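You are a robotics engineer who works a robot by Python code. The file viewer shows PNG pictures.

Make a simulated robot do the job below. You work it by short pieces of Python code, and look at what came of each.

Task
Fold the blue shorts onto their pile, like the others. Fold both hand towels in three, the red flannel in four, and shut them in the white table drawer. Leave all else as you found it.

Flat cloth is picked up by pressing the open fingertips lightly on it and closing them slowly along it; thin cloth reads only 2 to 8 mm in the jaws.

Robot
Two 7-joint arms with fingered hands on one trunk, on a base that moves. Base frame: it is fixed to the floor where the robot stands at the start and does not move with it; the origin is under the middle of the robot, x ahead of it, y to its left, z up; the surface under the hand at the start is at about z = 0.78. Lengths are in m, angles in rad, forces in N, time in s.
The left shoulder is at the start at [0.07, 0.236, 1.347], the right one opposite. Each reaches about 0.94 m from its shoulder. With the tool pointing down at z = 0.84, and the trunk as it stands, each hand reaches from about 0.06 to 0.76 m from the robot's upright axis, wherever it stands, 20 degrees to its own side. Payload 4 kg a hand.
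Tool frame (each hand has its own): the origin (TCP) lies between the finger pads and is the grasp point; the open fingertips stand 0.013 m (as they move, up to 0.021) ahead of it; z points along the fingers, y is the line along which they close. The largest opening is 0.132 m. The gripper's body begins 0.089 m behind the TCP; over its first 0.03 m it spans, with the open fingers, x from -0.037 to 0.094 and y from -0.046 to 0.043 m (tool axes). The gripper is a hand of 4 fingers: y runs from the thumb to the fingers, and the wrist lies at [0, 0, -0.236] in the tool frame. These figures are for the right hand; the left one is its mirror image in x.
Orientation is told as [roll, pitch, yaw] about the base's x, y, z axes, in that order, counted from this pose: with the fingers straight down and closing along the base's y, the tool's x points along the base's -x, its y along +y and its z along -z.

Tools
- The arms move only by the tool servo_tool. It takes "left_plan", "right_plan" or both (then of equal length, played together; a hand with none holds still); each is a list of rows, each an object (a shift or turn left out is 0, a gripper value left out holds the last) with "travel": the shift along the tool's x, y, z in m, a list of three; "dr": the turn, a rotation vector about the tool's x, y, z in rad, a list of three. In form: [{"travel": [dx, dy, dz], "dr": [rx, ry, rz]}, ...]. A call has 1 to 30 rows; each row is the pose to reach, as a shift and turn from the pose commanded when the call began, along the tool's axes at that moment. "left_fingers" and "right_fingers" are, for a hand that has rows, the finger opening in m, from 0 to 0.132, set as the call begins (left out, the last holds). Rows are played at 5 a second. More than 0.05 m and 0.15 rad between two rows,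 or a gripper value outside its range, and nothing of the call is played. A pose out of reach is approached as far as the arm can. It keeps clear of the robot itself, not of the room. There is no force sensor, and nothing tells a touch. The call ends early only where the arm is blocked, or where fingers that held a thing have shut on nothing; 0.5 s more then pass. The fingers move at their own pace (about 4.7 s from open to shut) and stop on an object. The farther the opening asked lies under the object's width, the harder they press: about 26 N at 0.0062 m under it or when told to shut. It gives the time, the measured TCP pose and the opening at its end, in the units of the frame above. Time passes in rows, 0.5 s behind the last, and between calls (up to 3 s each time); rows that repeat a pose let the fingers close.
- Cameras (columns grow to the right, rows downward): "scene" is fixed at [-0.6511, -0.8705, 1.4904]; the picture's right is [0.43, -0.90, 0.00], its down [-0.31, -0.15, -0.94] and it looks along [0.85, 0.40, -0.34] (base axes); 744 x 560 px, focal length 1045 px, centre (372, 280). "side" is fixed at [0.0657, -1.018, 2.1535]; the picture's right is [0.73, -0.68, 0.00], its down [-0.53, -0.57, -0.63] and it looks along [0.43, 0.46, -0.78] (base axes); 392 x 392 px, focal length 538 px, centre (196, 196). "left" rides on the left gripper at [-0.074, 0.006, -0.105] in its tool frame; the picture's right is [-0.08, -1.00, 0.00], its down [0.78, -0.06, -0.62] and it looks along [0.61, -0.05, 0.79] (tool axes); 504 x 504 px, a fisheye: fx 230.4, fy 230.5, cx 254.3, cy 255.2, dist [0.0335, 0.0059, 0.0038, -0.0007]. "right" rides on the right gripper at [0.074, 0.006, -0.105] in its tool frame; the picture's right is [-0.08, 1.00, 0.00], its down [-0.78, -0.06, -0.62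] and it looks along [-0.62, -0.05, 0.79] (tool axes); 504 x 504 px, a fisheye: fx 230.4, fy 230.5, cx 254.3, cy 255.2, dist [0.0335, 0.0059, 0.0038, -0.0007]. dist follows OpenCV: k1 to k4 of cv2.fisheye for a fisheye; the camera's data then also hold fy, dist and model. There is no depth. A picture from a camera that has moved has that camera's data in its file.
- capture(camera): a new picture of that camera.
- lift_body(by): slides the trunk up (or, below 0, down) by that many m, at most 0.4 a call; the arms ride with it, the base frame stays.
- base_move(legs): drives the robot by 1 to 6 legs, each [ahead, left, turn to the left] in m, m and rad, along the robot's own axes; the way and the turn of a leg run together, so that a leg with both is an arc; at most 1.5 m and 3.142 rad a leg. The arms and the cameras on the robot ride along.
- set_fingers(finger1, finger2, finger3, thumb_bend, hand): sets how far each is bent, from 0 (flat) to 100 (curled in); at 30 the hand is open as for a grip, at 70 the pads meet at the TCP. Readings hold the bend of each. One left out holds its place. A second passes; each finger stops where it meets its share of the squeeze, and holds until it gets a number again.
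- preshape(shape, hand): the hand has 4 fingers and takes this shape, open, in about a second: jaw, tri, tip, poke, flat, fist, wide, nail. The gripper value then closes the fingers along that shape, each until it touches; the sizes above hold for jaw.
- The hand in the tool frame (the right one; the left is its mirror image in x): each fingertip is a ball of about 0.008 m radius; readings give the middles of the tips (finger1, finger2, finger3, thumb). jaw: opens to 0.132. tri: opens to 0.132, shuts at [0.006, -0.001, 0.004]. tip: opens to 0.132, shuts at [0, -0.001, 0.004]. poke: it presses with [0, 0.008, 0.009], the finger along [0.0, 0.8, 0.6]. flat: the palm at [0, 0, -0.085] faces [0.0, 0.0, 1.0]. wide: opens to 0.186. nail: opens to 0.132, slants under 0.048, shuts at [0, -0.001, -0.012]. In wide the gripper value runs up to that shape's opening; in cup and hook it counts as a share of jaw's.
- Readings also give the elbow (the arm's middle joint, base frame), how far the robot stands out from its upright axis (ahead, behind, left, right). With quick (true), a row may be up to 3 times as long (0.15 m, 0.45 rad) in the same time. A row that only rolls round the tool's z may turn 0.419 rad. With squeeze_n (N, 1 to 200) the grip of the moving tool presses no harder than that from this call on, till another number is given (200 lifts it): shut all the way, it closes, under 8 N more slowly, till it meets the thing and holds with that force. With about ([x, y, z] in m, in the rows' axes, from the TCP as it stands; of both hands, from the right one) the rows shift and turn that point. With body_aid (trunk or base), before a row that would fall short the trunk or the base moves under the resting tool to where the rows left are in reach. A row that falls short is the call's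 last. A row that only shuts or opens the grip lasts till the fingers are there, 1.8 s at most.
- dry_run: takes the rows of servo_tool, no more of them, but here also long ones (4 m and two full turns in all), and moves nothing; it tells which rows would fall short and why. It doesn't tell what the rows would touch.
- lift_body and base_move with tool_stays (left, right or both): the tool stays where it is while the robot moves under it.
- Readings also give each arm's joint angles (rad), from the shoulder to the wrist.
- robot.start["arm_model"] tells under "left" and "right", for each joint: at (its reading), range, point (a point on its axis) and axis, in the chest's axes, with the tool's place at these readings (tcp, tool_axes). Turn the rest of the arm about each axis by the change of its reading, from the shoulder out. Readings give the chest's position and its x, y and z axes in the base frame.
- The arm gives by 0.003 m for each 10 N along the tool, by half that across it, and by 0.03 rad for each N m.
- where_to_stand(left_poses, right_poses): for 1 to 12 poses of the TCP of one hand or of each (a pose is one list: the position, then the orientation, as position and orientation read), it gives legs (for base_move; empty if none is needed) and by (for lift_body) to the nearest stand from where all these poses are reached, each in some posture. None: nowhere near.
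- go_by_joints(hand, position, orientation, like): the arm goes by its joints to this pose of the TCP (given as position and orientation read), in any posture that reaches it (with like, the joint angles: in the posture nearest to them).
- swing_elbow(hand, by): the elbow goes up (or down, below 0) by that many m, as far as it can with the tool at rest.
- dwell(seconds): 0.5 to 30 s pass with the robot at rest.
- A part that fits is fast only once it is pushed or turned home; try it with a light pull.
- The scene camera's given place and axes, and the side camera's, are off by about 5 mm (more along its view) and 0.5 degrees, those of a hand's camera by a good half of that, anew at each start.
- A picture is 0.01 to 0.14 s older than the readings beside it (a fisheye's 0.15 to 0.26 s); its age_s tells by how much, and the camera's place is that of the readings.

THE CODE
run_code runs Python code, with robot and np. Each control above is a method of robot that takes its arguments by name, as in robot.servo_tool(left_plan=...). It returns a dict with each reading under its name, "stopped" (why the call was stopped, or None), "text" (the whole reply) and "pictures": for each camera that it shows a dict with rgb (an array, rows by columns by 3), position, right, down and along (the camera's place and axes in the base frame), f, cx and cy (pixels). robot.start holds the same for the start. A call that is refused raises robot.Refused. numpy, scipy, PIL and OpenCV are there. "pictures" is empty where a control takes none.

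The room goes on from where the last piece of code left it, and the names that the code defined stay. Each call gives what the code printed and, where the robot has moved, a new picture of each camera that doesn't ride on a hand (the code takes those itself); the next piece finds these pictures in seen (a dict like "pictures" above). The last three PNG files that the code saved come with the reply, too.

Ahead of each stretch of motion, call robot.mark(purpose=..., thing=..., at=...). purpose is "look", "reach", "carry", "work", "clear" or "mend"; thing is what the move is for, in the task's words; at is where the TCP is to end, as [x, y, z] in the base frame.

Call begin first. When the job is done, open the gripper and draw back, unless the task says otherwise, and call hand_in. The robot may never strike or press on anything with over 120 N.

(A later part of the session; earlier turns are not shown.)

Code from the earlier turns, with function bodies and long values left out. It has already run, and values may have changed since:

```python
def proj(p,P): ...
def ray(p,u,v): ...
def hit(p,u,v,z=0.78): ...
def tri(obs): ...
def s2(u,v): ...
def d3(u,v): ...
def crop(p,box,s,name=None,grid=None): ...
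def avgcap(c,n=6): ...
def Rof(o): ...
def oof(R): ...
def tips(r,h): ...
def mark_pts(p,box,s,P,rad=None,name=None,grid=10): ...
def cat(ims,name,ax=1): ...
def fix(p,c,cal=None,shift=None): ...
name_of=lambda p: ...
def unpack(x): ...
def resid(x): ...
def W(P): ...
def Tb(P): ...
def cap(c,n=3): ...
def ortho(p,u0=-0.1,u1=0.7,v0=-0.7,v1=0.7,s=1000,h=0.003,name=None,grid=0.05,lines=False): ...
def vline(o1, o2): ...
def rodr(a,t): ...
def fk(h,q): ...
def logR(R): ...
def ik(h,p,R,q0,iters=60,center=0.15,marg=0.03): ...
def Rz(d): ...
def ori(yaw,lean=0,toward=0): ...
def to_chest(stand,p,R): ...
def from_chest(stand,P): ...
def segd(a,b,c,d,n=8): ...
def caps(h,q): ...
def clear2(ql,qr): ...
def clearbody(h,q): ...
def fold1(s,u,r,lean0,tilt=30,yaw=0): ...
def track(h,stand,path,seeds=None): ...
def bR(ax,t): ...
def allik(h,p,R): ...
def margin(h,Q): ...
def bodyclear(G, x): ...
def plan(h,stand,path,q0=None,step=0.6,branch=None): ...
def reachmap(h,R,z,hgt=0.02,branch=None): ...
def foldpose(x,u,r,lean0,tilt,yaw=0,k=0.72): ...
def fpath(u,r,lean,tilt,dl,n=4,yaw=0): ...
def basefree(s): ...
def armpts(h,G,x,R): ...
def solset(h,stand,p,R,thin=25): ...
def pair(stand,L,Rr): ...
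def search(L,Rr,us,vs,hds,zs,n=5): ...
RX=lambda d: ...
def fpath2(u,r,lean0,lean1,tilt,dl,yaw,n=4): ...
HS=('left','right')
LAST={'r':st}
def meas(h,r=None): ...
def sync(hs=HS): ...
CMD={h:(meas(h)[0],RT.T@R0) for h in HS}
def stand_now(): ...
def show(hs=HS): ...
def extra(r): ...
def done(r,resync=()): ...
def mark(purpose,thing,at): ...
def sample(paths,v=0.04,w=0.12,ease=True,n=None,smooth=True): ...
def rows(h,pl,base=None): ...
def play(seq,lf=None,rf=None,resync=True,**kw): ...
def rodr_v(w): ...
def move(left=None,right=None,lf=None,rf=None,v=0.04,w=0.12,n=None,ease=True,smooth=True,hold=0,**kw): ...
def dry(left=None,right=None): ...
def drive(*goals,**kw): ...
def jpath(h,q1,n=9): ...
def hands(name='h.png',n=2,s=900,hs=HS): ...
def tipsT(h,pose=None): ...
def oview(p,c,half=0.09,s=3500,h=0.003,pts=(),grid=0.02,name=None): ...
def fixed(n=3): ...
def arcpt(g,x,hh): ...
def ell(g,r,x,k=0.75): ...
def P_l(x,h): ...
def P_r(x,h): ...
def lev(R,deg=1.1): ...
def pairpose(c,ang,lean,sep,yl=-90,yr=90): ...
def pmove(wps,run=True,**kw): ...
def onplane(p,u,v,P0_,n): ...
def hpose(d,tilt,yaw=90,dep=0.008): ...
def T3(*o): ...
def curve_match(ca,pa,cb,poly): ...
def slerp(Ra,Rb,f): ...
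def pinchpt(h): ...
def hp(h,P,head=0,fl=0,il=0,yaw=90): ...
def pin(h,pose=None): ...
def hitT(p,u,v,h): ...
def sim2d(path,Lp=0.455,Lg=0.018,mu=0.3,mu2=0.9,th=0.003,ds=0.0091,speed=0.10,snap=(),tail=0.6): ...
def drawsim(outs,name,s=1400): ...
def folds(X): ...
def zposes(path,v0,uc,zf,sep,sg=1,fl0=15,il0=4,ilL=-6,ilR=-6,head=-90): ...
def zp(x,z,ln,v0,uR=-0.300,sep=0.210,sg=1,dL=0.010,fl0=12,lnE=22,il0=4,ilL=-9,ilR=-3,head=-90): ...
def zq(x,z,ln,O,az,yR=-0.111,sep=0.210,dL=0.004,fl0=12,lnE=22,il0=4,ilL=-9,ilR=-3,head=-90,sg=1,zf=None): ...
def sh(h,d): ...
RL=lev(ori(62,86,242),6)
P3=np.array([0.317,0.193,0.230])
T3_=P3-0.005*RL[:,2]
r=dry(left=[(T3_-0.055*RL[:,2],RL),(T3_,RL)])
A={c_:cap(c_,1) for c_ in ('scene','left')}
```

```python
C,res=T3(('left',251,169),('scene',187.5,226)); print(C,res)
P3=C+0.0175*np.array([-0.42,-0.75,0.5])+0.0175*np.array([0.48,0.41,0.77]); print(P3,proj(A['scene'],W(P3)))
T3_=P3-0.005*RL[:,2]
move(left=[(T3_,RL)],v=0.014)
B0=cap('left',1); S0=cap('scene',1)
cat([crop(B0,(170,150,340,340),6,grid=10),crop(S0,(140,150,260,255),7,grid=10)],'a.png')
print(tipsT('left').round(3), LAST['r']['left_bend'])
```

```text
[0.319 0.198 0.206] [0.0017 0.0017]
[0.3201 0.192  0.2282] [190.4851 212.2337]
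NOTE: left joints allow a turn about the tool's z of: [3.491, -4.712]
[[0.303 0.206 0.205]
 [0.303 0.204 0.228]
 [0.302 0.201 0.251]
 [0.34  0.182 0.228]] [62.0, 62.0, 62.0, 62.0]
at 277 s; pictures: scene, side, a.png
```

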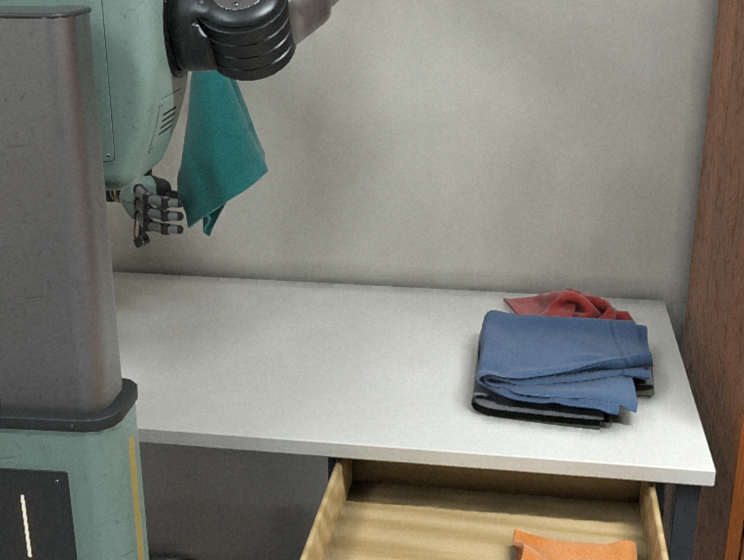

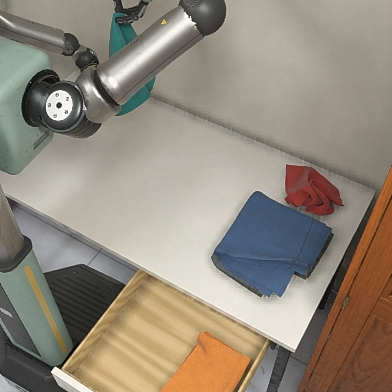

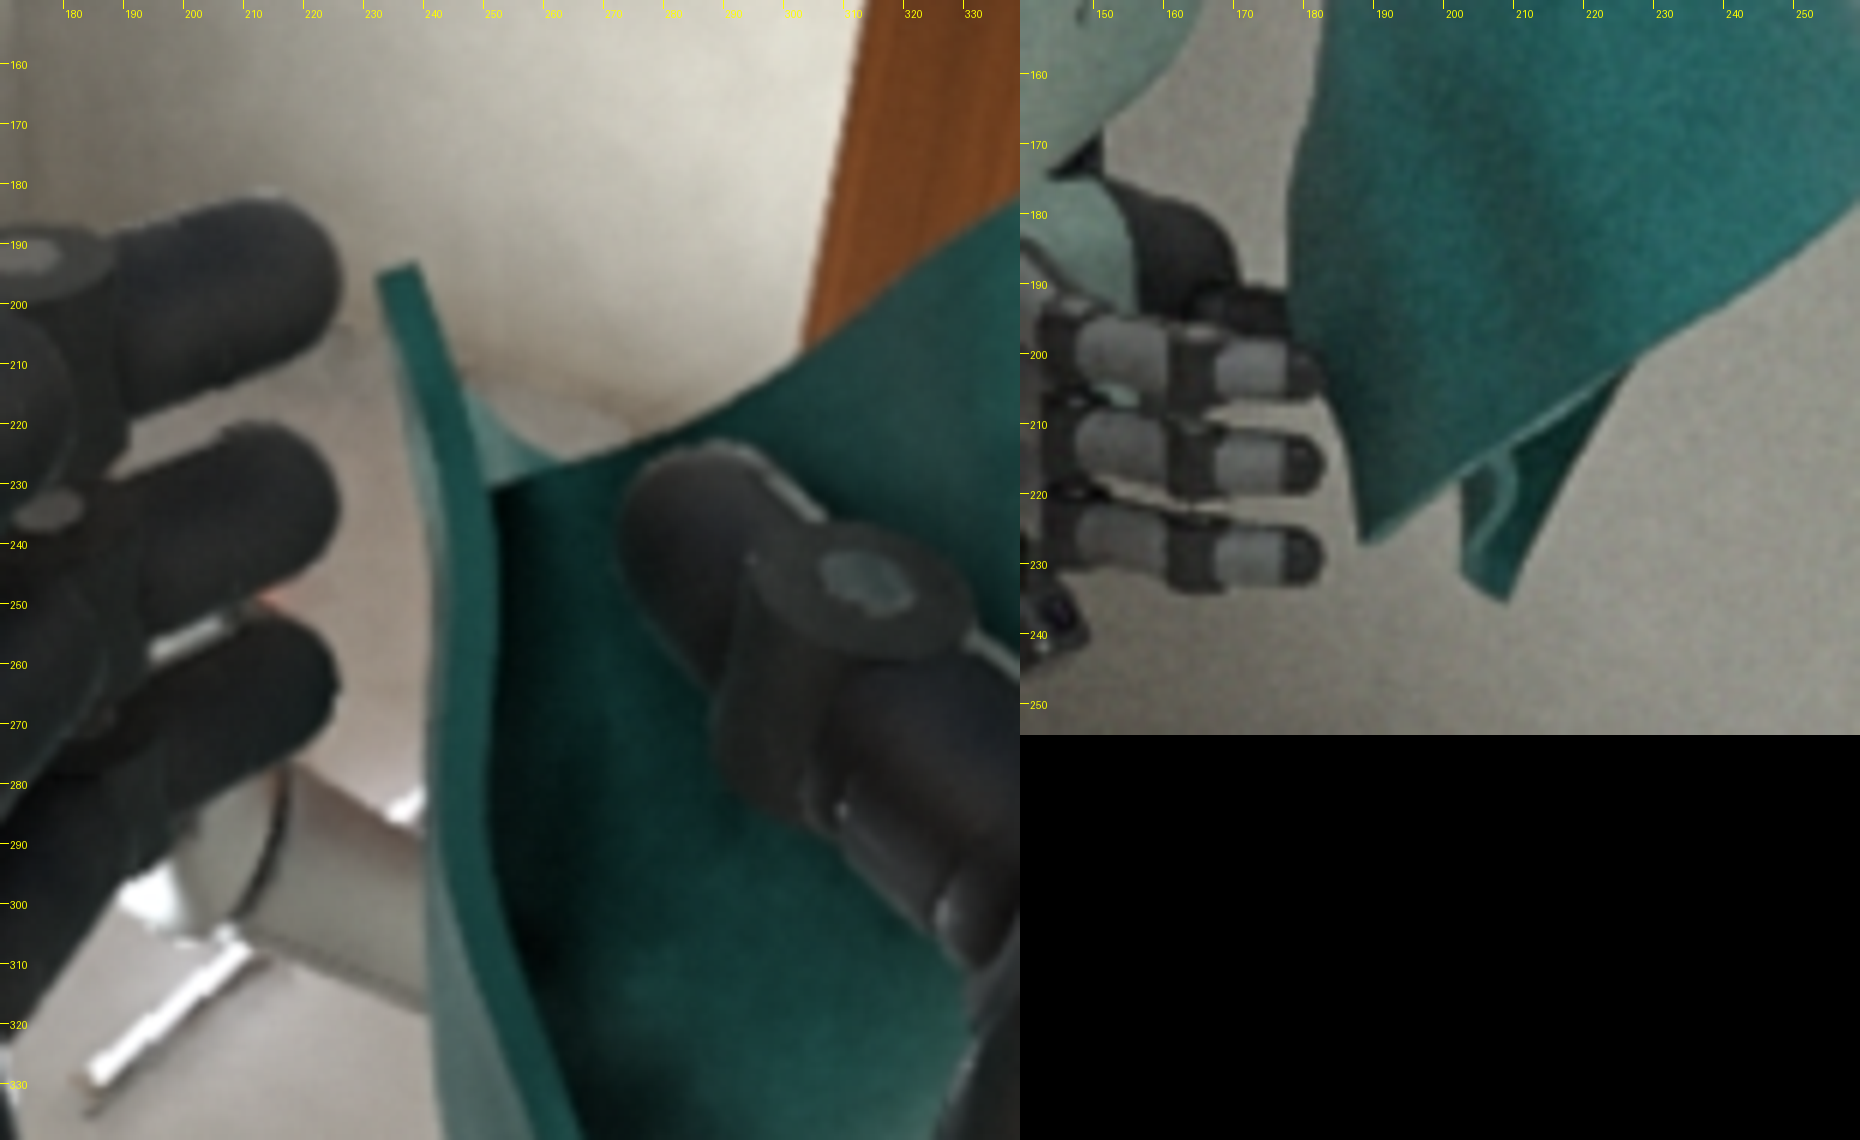

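```python
T4=T3_+0.008*RL[:,2]+np.array([0,0,0.003])
move(left=[(T4,RL)],n=2)
r=done(robot.set_fingers(finger1=60,finger2=74,finger3=60,thumb_bend=71,hand='left'))
print(LAST['r']['left_bend'],np.round(LAST['r']['left_fingertips'],4))
B0=cap('left',1); S0=cap('scene',1)
cat([crop(B0,(170,150,340,340),6,grid=10),crop(S0,(140,150,260,255),7,grid=10)],'a.png')
```

```text
NOTE: left joints allow a turn about the tool's z of: [3.316, -4.712]
[60.0, 70.0, 60.0, 69.0] [[-0.0236  0.0236  0.0054]
 [ 0.0008  0.0098  0.0025]
 [ 0.0225  0.0244  0.0057]
 [-0.0002 -0.0096  0.0047]]
at 280 s; pictures: scene, side, a.png
```

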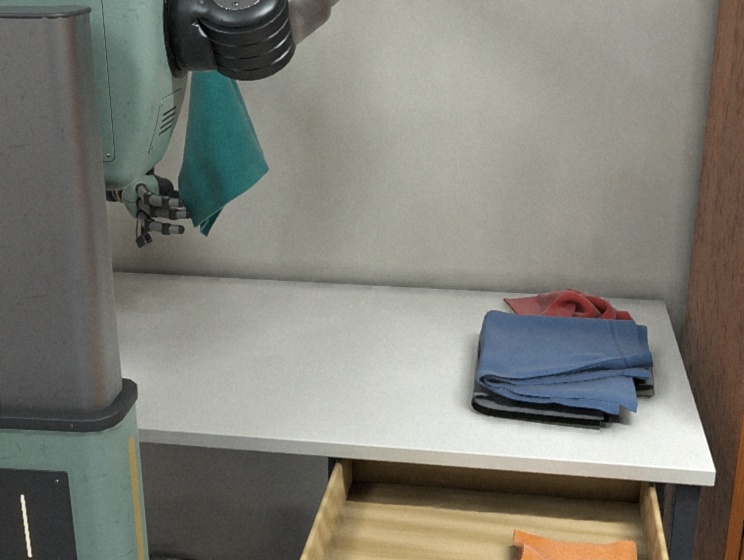

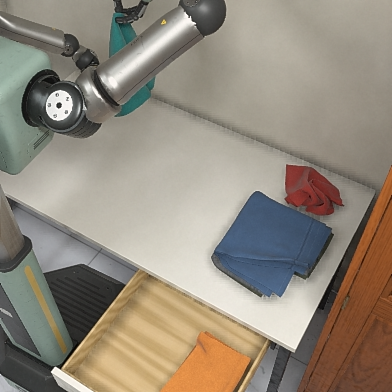

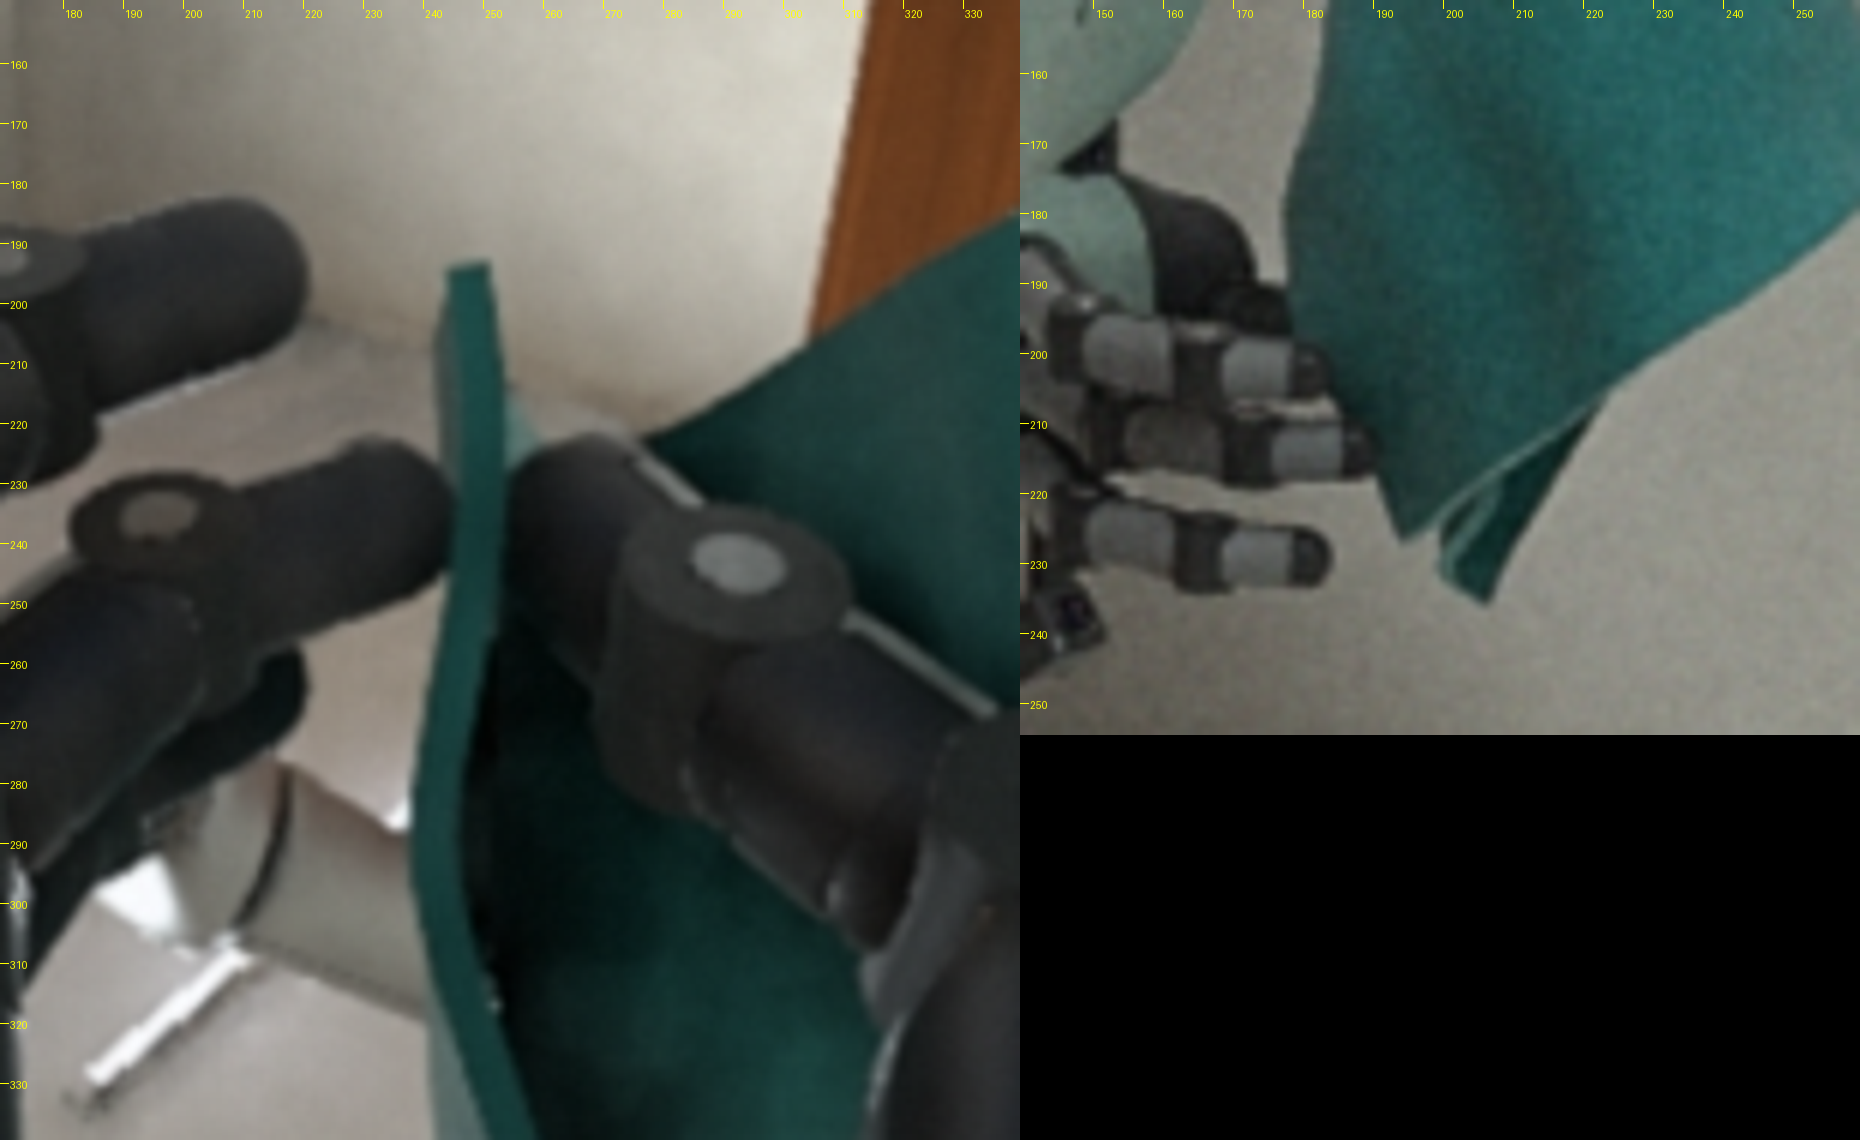

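```python
A={'left':B0,'scene':S0}
tp=tipsT('left'); pr=proj(S0,W(tp)); print(pr.round(1))
p,R=meas('left')
for bias in ((0,0),(1.5,-2.5)):
    C,res=T3(('left',247,193),('scene',194+bias[0],227+bias[1])); print('corner tool',((C-p)@R).round(4),res)
    E=curve_match('left',[(249,215),(249,240),(245,265),(241,290)],'scene',np.array([(194,227),(189.5,215),(184,205),(178,190),(177,180)])+bias)
    print(((E[:,:3]-p)@R).round(4))
crop(S0,(160,185,220,245),16,'a.png',grid=5)
```

```text
[[181.8 228.2]
 [187.3 212. ]
 [181.2 201.5]
 [197.5 210.6]]
corner tool [-0.0235  0.0031  0.0114] [0.0008 0.0008]
[[-0.0141  0.0007  0.0018]
 [-0.0047  0.0005 -0.0074]
 [ 0.0057  0.002  -0.0157]
 [ 0.0173  0.0024 -0.0223]]
corner tool [-0.0202  0.0025  0.0156] [0.001 0.001]
[[-0.0118  0.001   0.0067]
 [-0.0013  0.0002 -0.0018]
 [ 0.0101  0.0017 -0.0101]
 [ 0.0226  0.0027 -0.0177]]
at 280 s; pictures: a.png
```

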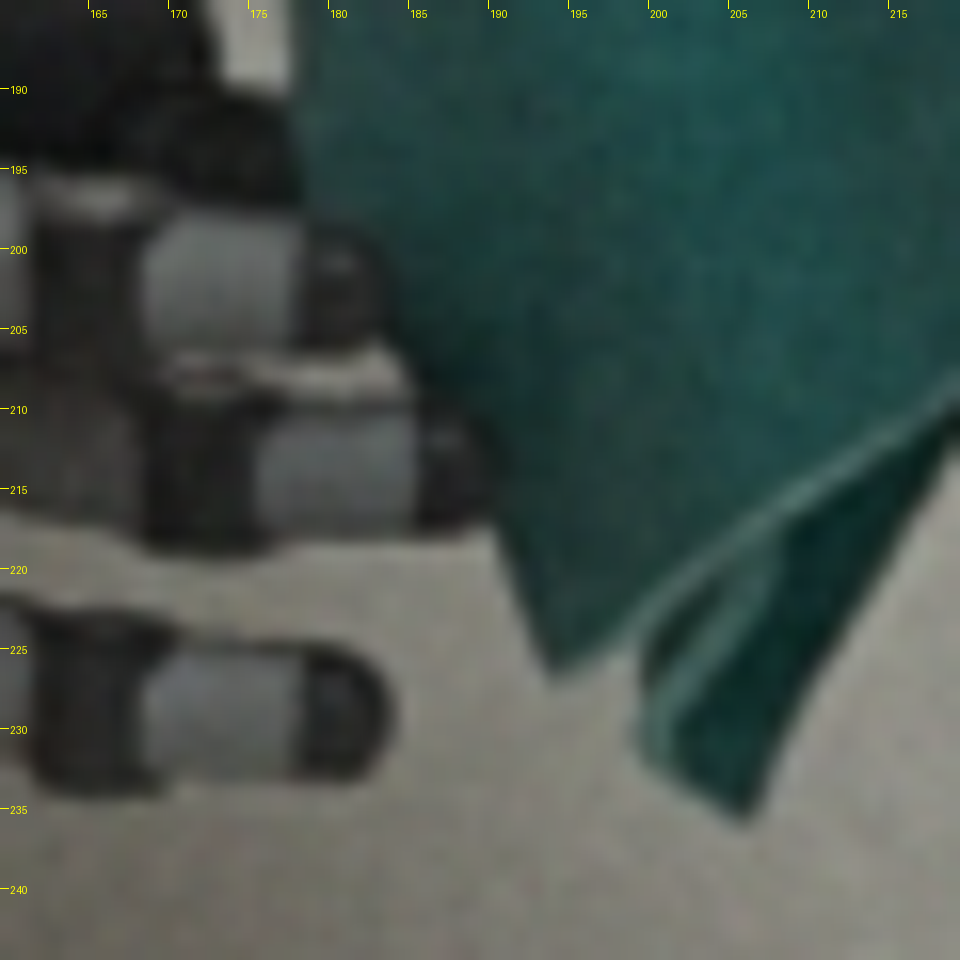

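```python
mark('mend','teal hand towel corner (shallow pinch)',T4)
done(robot.set_fingers(finger2=64,thumb_bend=66,hand='left'))
T5=T4+0.017*RL[:,2]+0.004*RL[:,0]; RL2=Rz(9)@RL
move(left=[(T5,RL2)],n=4)
B0=cap('left',1); S0=cap('scene',1)
cat([crop(B0,(170,150,340,340),6,grid=10),crop(S0,(160,180,230,250),12,grid=5)],'a.png')
print(proj(S0,W(tipsT('left'))).round(1))
```

```text
NOTE: left joints allow a turn about the tool's z of: [2.967, -4.363]
[[190.4 228.6]
 [193.2 214. ]
 [190.  201.7]
 [206.6 208.8]]
at 282 s; pictures: scene, side, a.png
```

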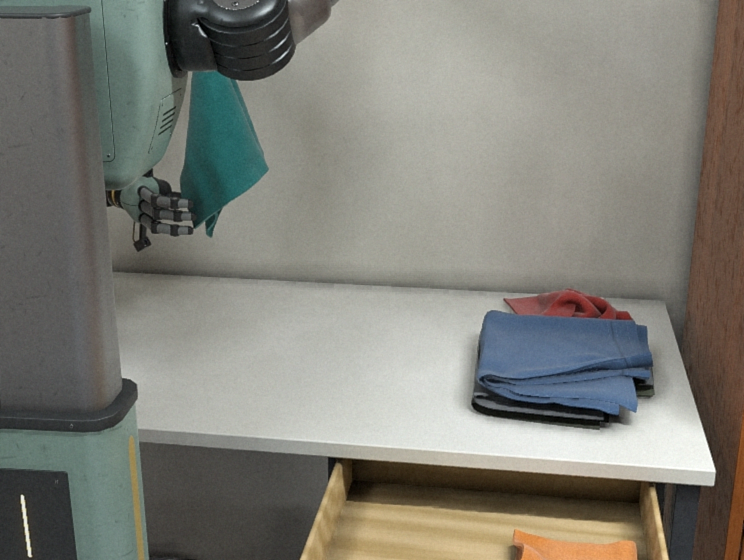

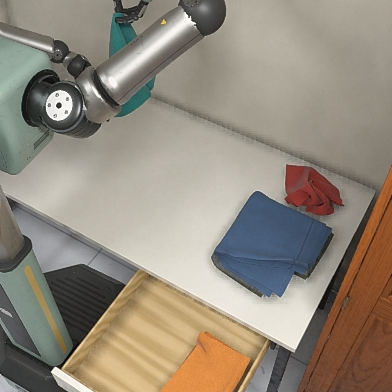

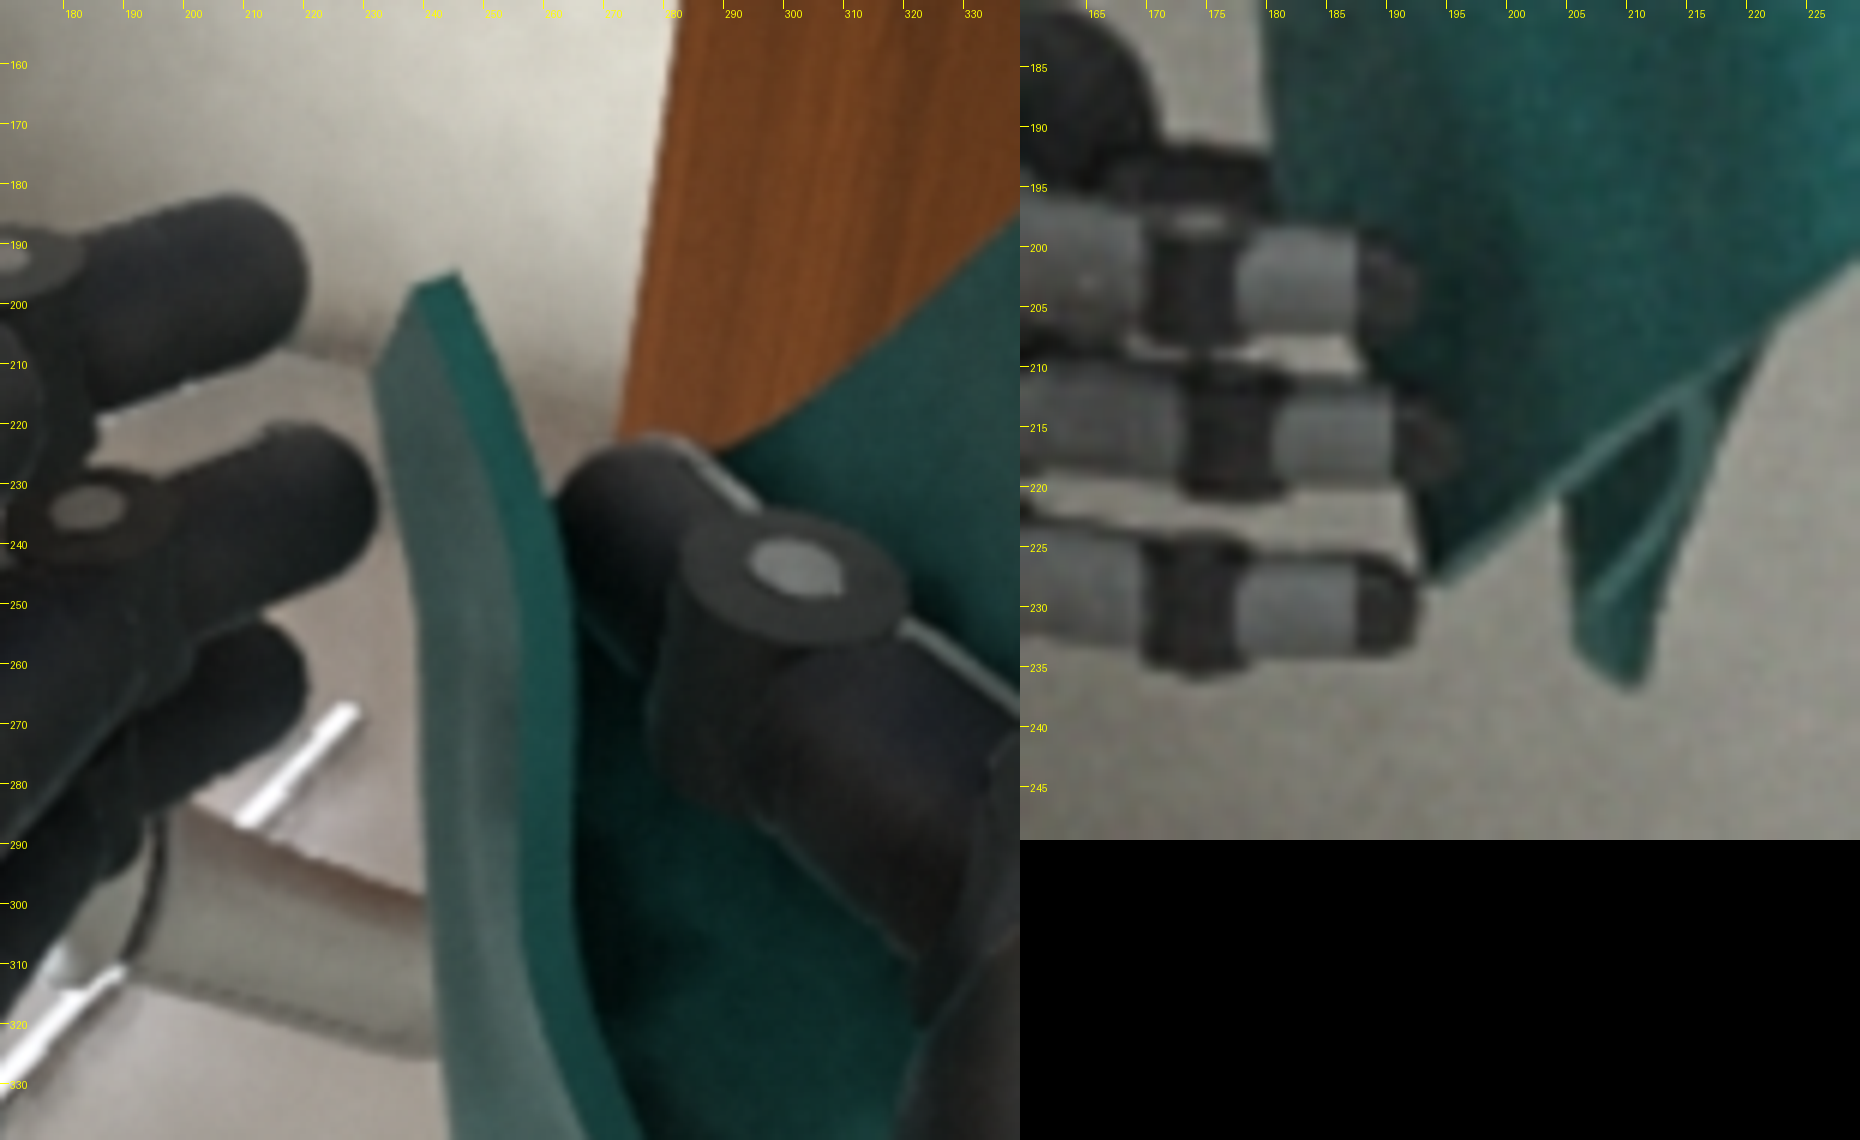

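```python
done(robot.set_fingers(finger2=74,thumb_bend=71,hand='left'))
print(LAST['r']['left_bend'],np.round(LAST['r']['left_fingertips'],4)[[1,3]])
OFF={h:pinchpt(h) for h in HS}
LH=hp('left',(0.36,0.20,0.555),0,32,0)
Rm=slerp(CMD['left'][1],LH[1],0.5)
PL=[(np.array([0.335,0.255,0.37]),Rm),LH]
RH=(np.array([0.35,-0.02,0.38]),ori(100,45,70))
PR=[(np.array([0.365,0.055,0.49]),slerp(CMD['right'][1],RH[1],0.5)),RH]
r=dry(PL,PR)
assert 'every row is in reach' in (r if isinstance(r,str) else r['text'])
mark('work','teal hand towel (hand over to hang by a corner)',LH[0])
move(left=PL,right=PR,v=0.028,w=0.11)
show(); print(LAST['r']['left_bend'],np.round(LAST['r']['left_fingertips'],4)[[1,3]])
A={c_:cap(c_,1) for c_ in ('scene','side','left','right')}
cat([crop(A['left'],(0,0,504,504),2,grid=50).resize((940,940)),crop(A['right'],(0,0,504,504),2,grid=50).resize((940,940))],'a.png')
```

```text
[60.0, 70.0, 60.0, 70.0] [[ 0.0007  0.0109  0.0035]
 [-0.0003 -0.01    0.0048]]
NOTE: every row is in reach | left fingertips at the last pose, as now bent (base frame): [[0.739, 0.141, 1.321], [0.756, 0.122, 1.33], [0.752, 0.097, 1.321], [0.772, 0.127, 1.34]] | right fingertips at the last pose, as now bent (base frame): [[0.832, -0.1, 1.146], [0.808, -0.086, 1.15], [0.81, -0.071, 1.173], [0.823, -0.084, 1.159]]
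NOTE: left joints allow a turn about the tool's z of: [3.316, -2.793] | right joints allow a turn about the tool's z of: [3.84, -2.094]
left p [0.3568 0.1987 0.5582] err [-0.0004 -0.0004 -0.0002] aerr 0.005 w 0.0271 q [ 2.62  0.13 -1.76  1.97 -1.23  0.38  0.26] elb [0.13 0.48 0.87]
right p [ 0.3498 -0.0206  0.3799] err [-0.0001 -0.0002 -0.    ] aerr 0.003 w 0.0 q [ 1.92  1.6  -1.78  2.24 -0.96  0.42 -0.87] elb [ 0.01 -0.36  0.57]
stand [-0.104  0.22   2.751  1.352] t 288.2
[60.0, 71.0, 60.0, 70.0] [[ 0.0001  0.0082  0.0029]
 [-0.0003 -0.0112  0.0041]]
at 289 s; pictures: scene, side, a.png
```

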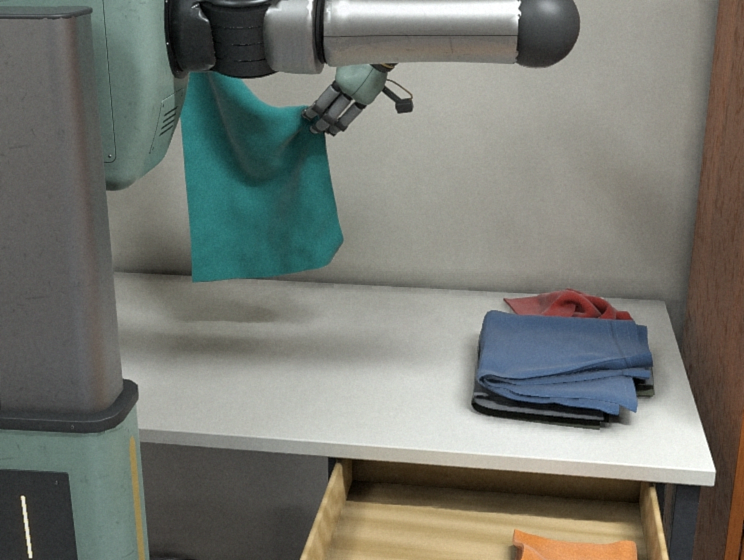

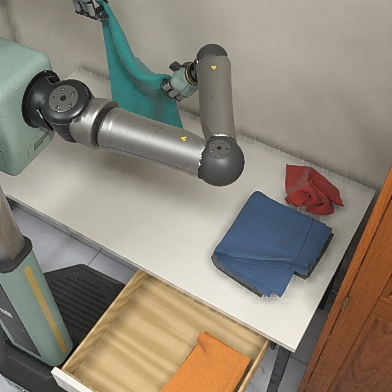

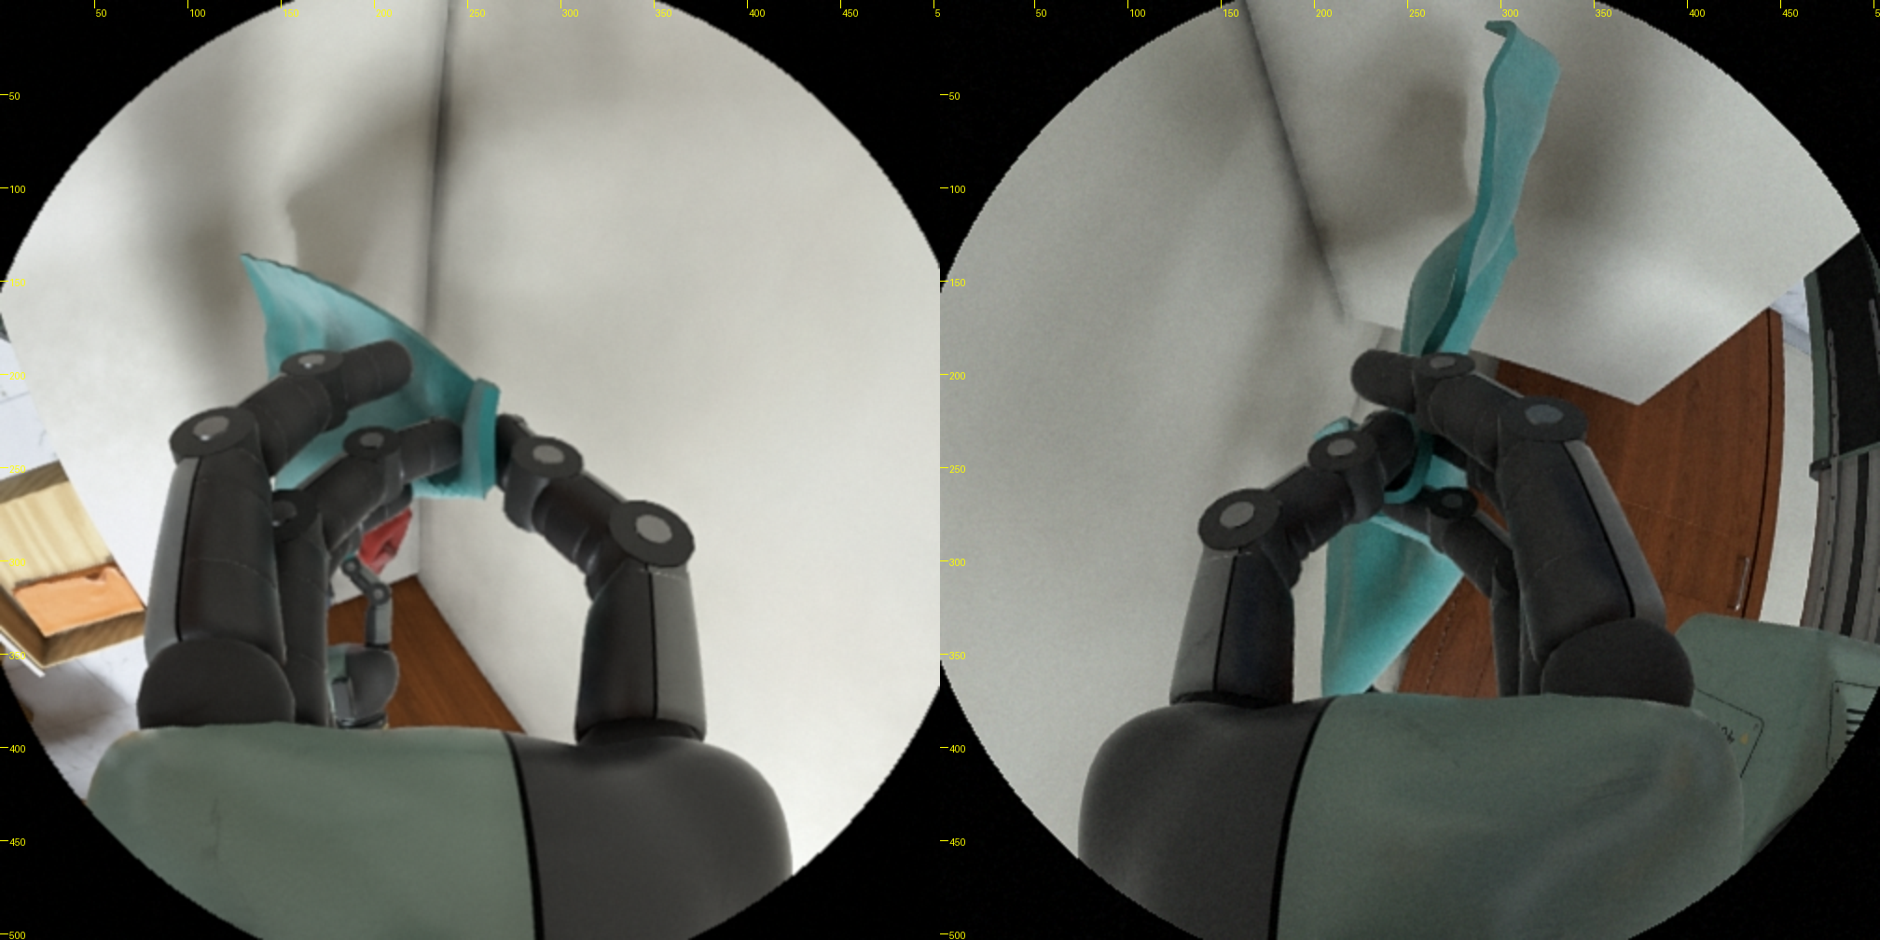

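```python
R1=ori(95,55,85)
move(right=[(np.array([0.35,0.075,0.31]),R1)],v=0.025)
move(right=[(np.array([0.35,0.075,0.31]),R1)],rf=0.03,n=1,hold=2)
move(right=[(np.array([0.355,0.02,0.345]),ori(95,62,90))],v=0.025)
show(); print(LAST['r']['left_bend'],np.round(LAST['r']['left_fingertips'],4)[[1,3]])
robot.dwell(seconds=1.0)
A={c_:cap(c_,1) for c_ in ('scene','side','left','right')}
cat([crop(A['left'],(0,0,504,504),2,grid=50).resize((940,940)),crop(A['right'],(0,0,504,504),2,grid=50).resize((940,940))],'a.png')
crop(A['scene'],(130,60,330,340),4,'b.png',grid=10)
```

```text
NOTE: right joints allow a turn about the tool's z of: [3.665, -2.269]
NOTE: right joints allow a turn about the tool's z of: [3.665, -2.269]
NOTE: right joints allow a turn about the tool's z of: [3.665, -2.269]
left p [0.357  0.1989 0.5581] err [-0.0003 -0.0003 -0.0003] aerr 0.005 w 0.0271 q [ 2.62  0.13 -1.76  1.98 -1.23  0.38  0.26] elb [0.13 0.48 0.87]
right p [0.3547 0.0205 0.3452] err [-0.0001  0.0001  0.0001] aerr 0.002 w 0.0314 q [ 1.71  1.45 -1.93  2.   -0.61  0.77 -0.78] elb [ 0.06 -0.35  0.57]
stand [-0.104  0.22   2.751  1.354] t 296.4
[60.0, 71.0, 60.0, 70.0] [[ 0.0001  0.0082  0.0029]
 [-0.0003 -0.0112  0.0041]]
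at 299 s; pictures: scene, side, a.png, b.png
```

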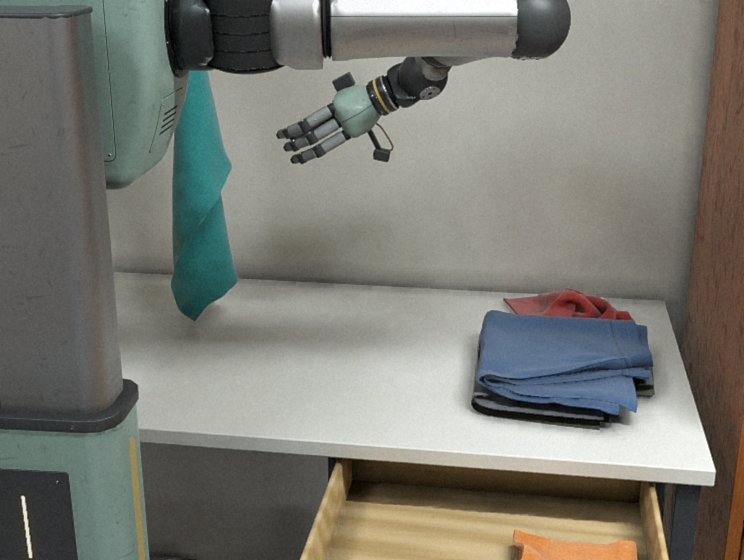

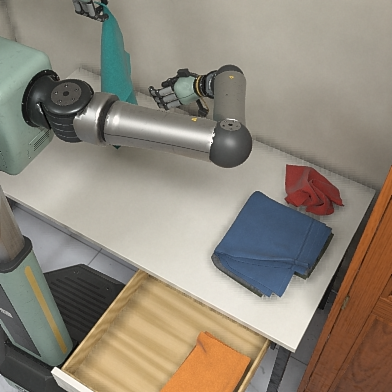

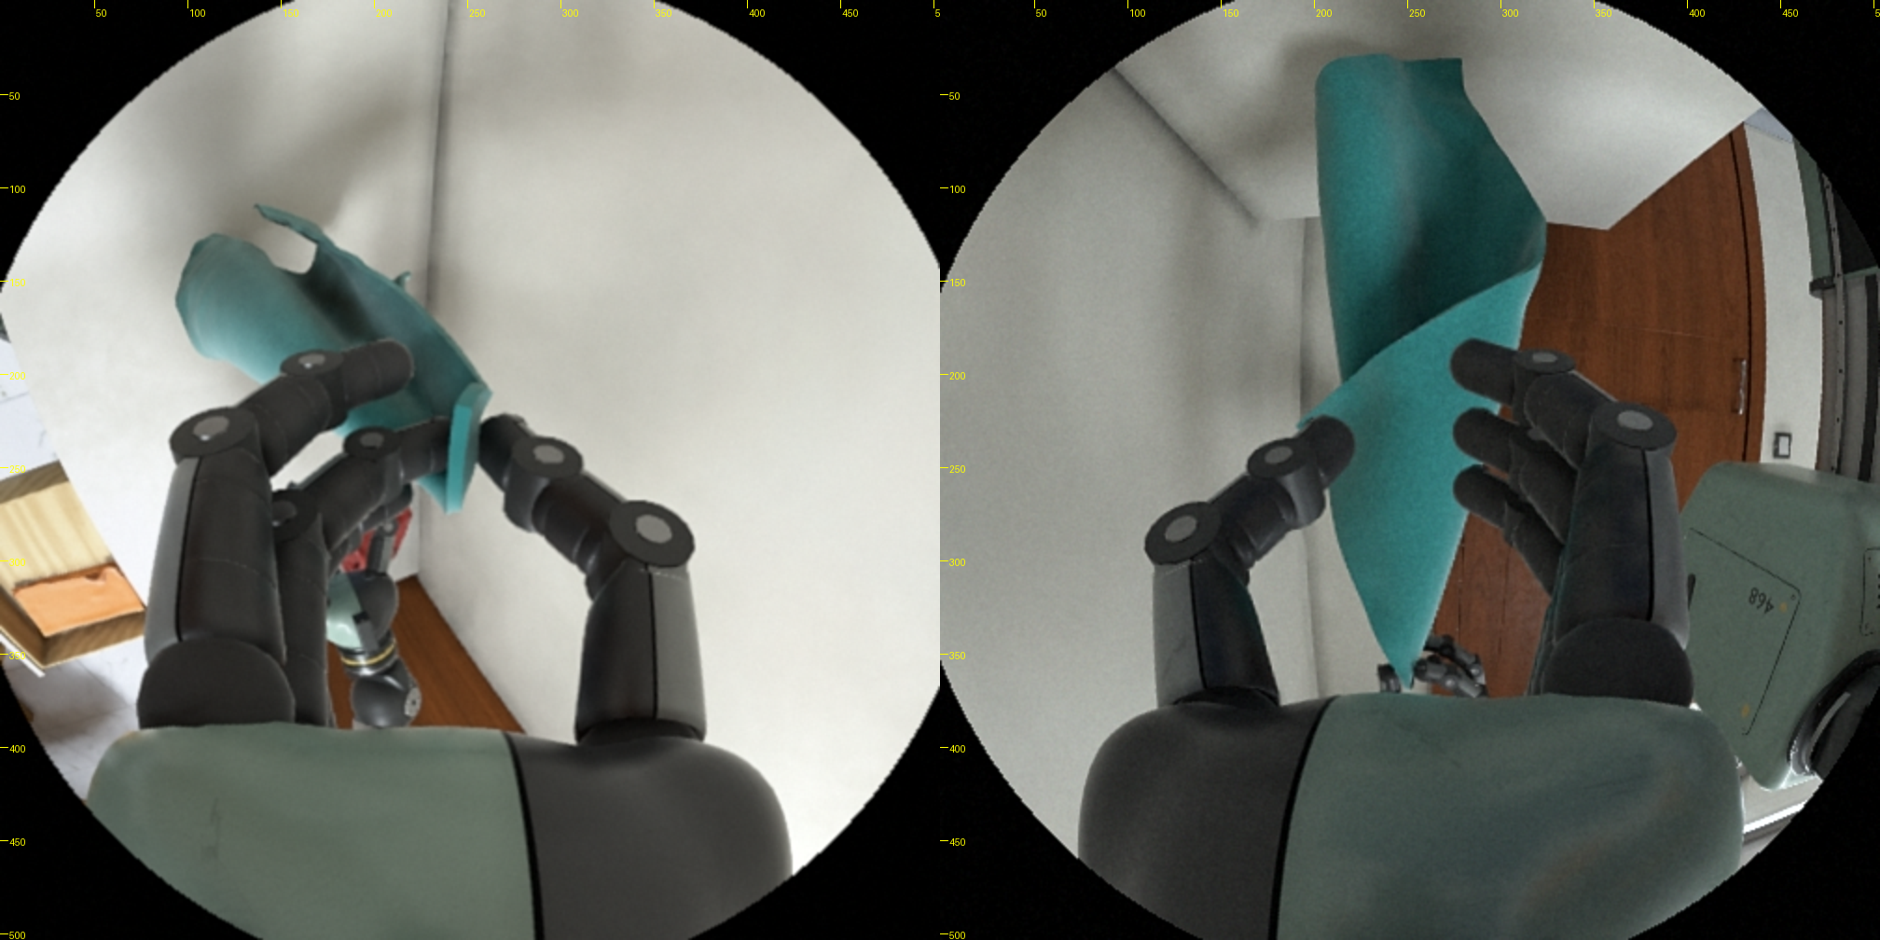

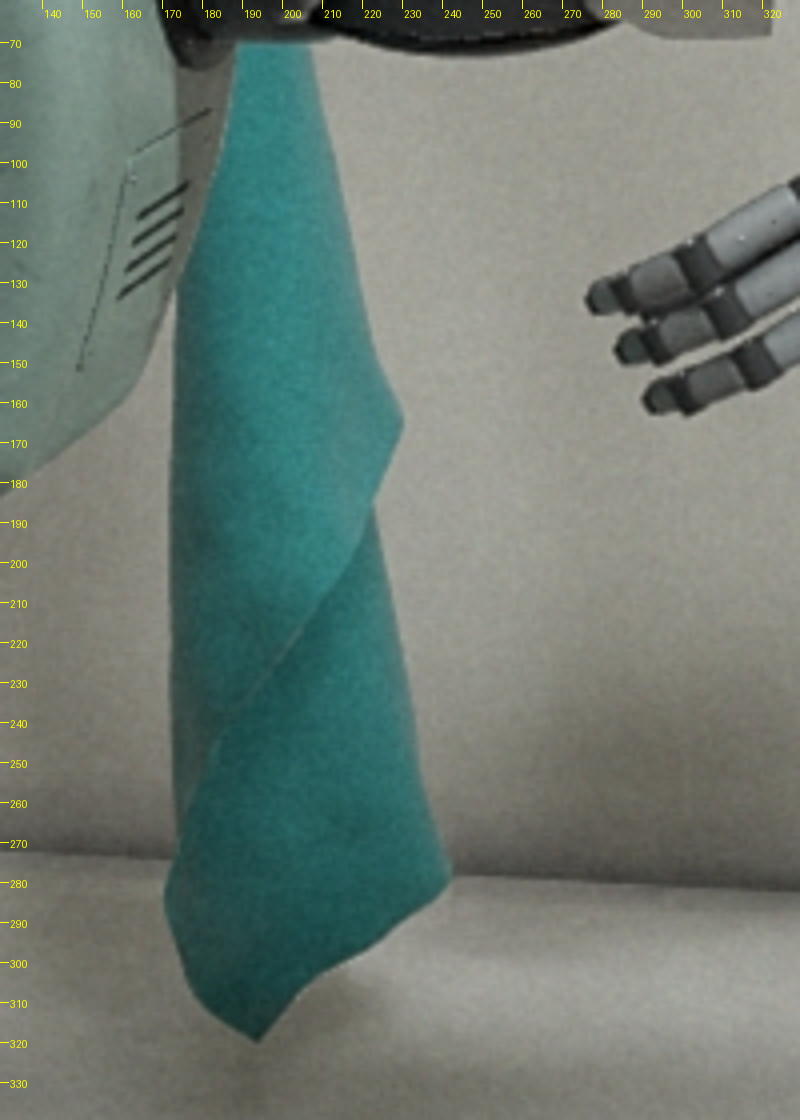

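```python
A={c_:cap(c_,1) for c_ in ('scene','side','left','right')}
cat([crop(A['left'],(150,110,280,230),6,grid=10),crop(A['right'],(170,110,335,280),6,grid=10)],'a.png')
print(T3(('right',191,228),('left',218,146)))
print(curve_match('right',[(215,207),(235,186),(270,166),(300,152),(320,140)],'scene',[(205,140),(222,150),(230,165),(222,186),(212,205),(200,220),(184,245)]))
OFF['left']=pinchpt('left'); print(pin('left'))
for th in (-80,-95,-110):
    R2=Rz(th)@ori(90,30,-5); R1=slerp(CMD['left'][1],R2,0.5); Pp=np.array([0.36,0.21,0.555])
    r=dry(left=[(Pp-R1@OFF['left'],R1),(Pp-R2@OFF['left'],R2)])
```

```text
(array([0.437, 0.204, 0.349]), array([0.0029, 0.0029]))
[[0.399 0.168 0.323 0.   ]
 [0.372 0.138 0.301 0.   ]
 [0.335 0.137 0.279 0.   ]
 [0.301 0.142 0.26  0.   ]
 [0.275 0.153 0.24  0.   ]]
[0.3604 0.1993 0.5562]
NOTE: every row is in reach | left fingertips at the last pose, as now bent (base frame): [[0.772, 0.164, 1.32], [0.758, 0.143, 1.331], [0.731, 0.144, 1.322], [0.765, 0.127, 1.339]]
NOTE: every row is in reach | left fingertips at the last pose, as now bent (base frame): [[0.78, 0.16, 1.32], [0.76, 0.143, 1.331], [0.734, 0.152, 1.322], [0.763, 0.127, 1.339]]
NOTE: every row is in reach | left fingertips at the last pose, as now bent (base frame): [[0.786, 0.155, 1.32], [0.762, 0.144, 1.331], [0.74, 0.158, 1.322], [0.761, 0.127, 1.339]]
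at 304 s; pictures: scene, side, a.png
```

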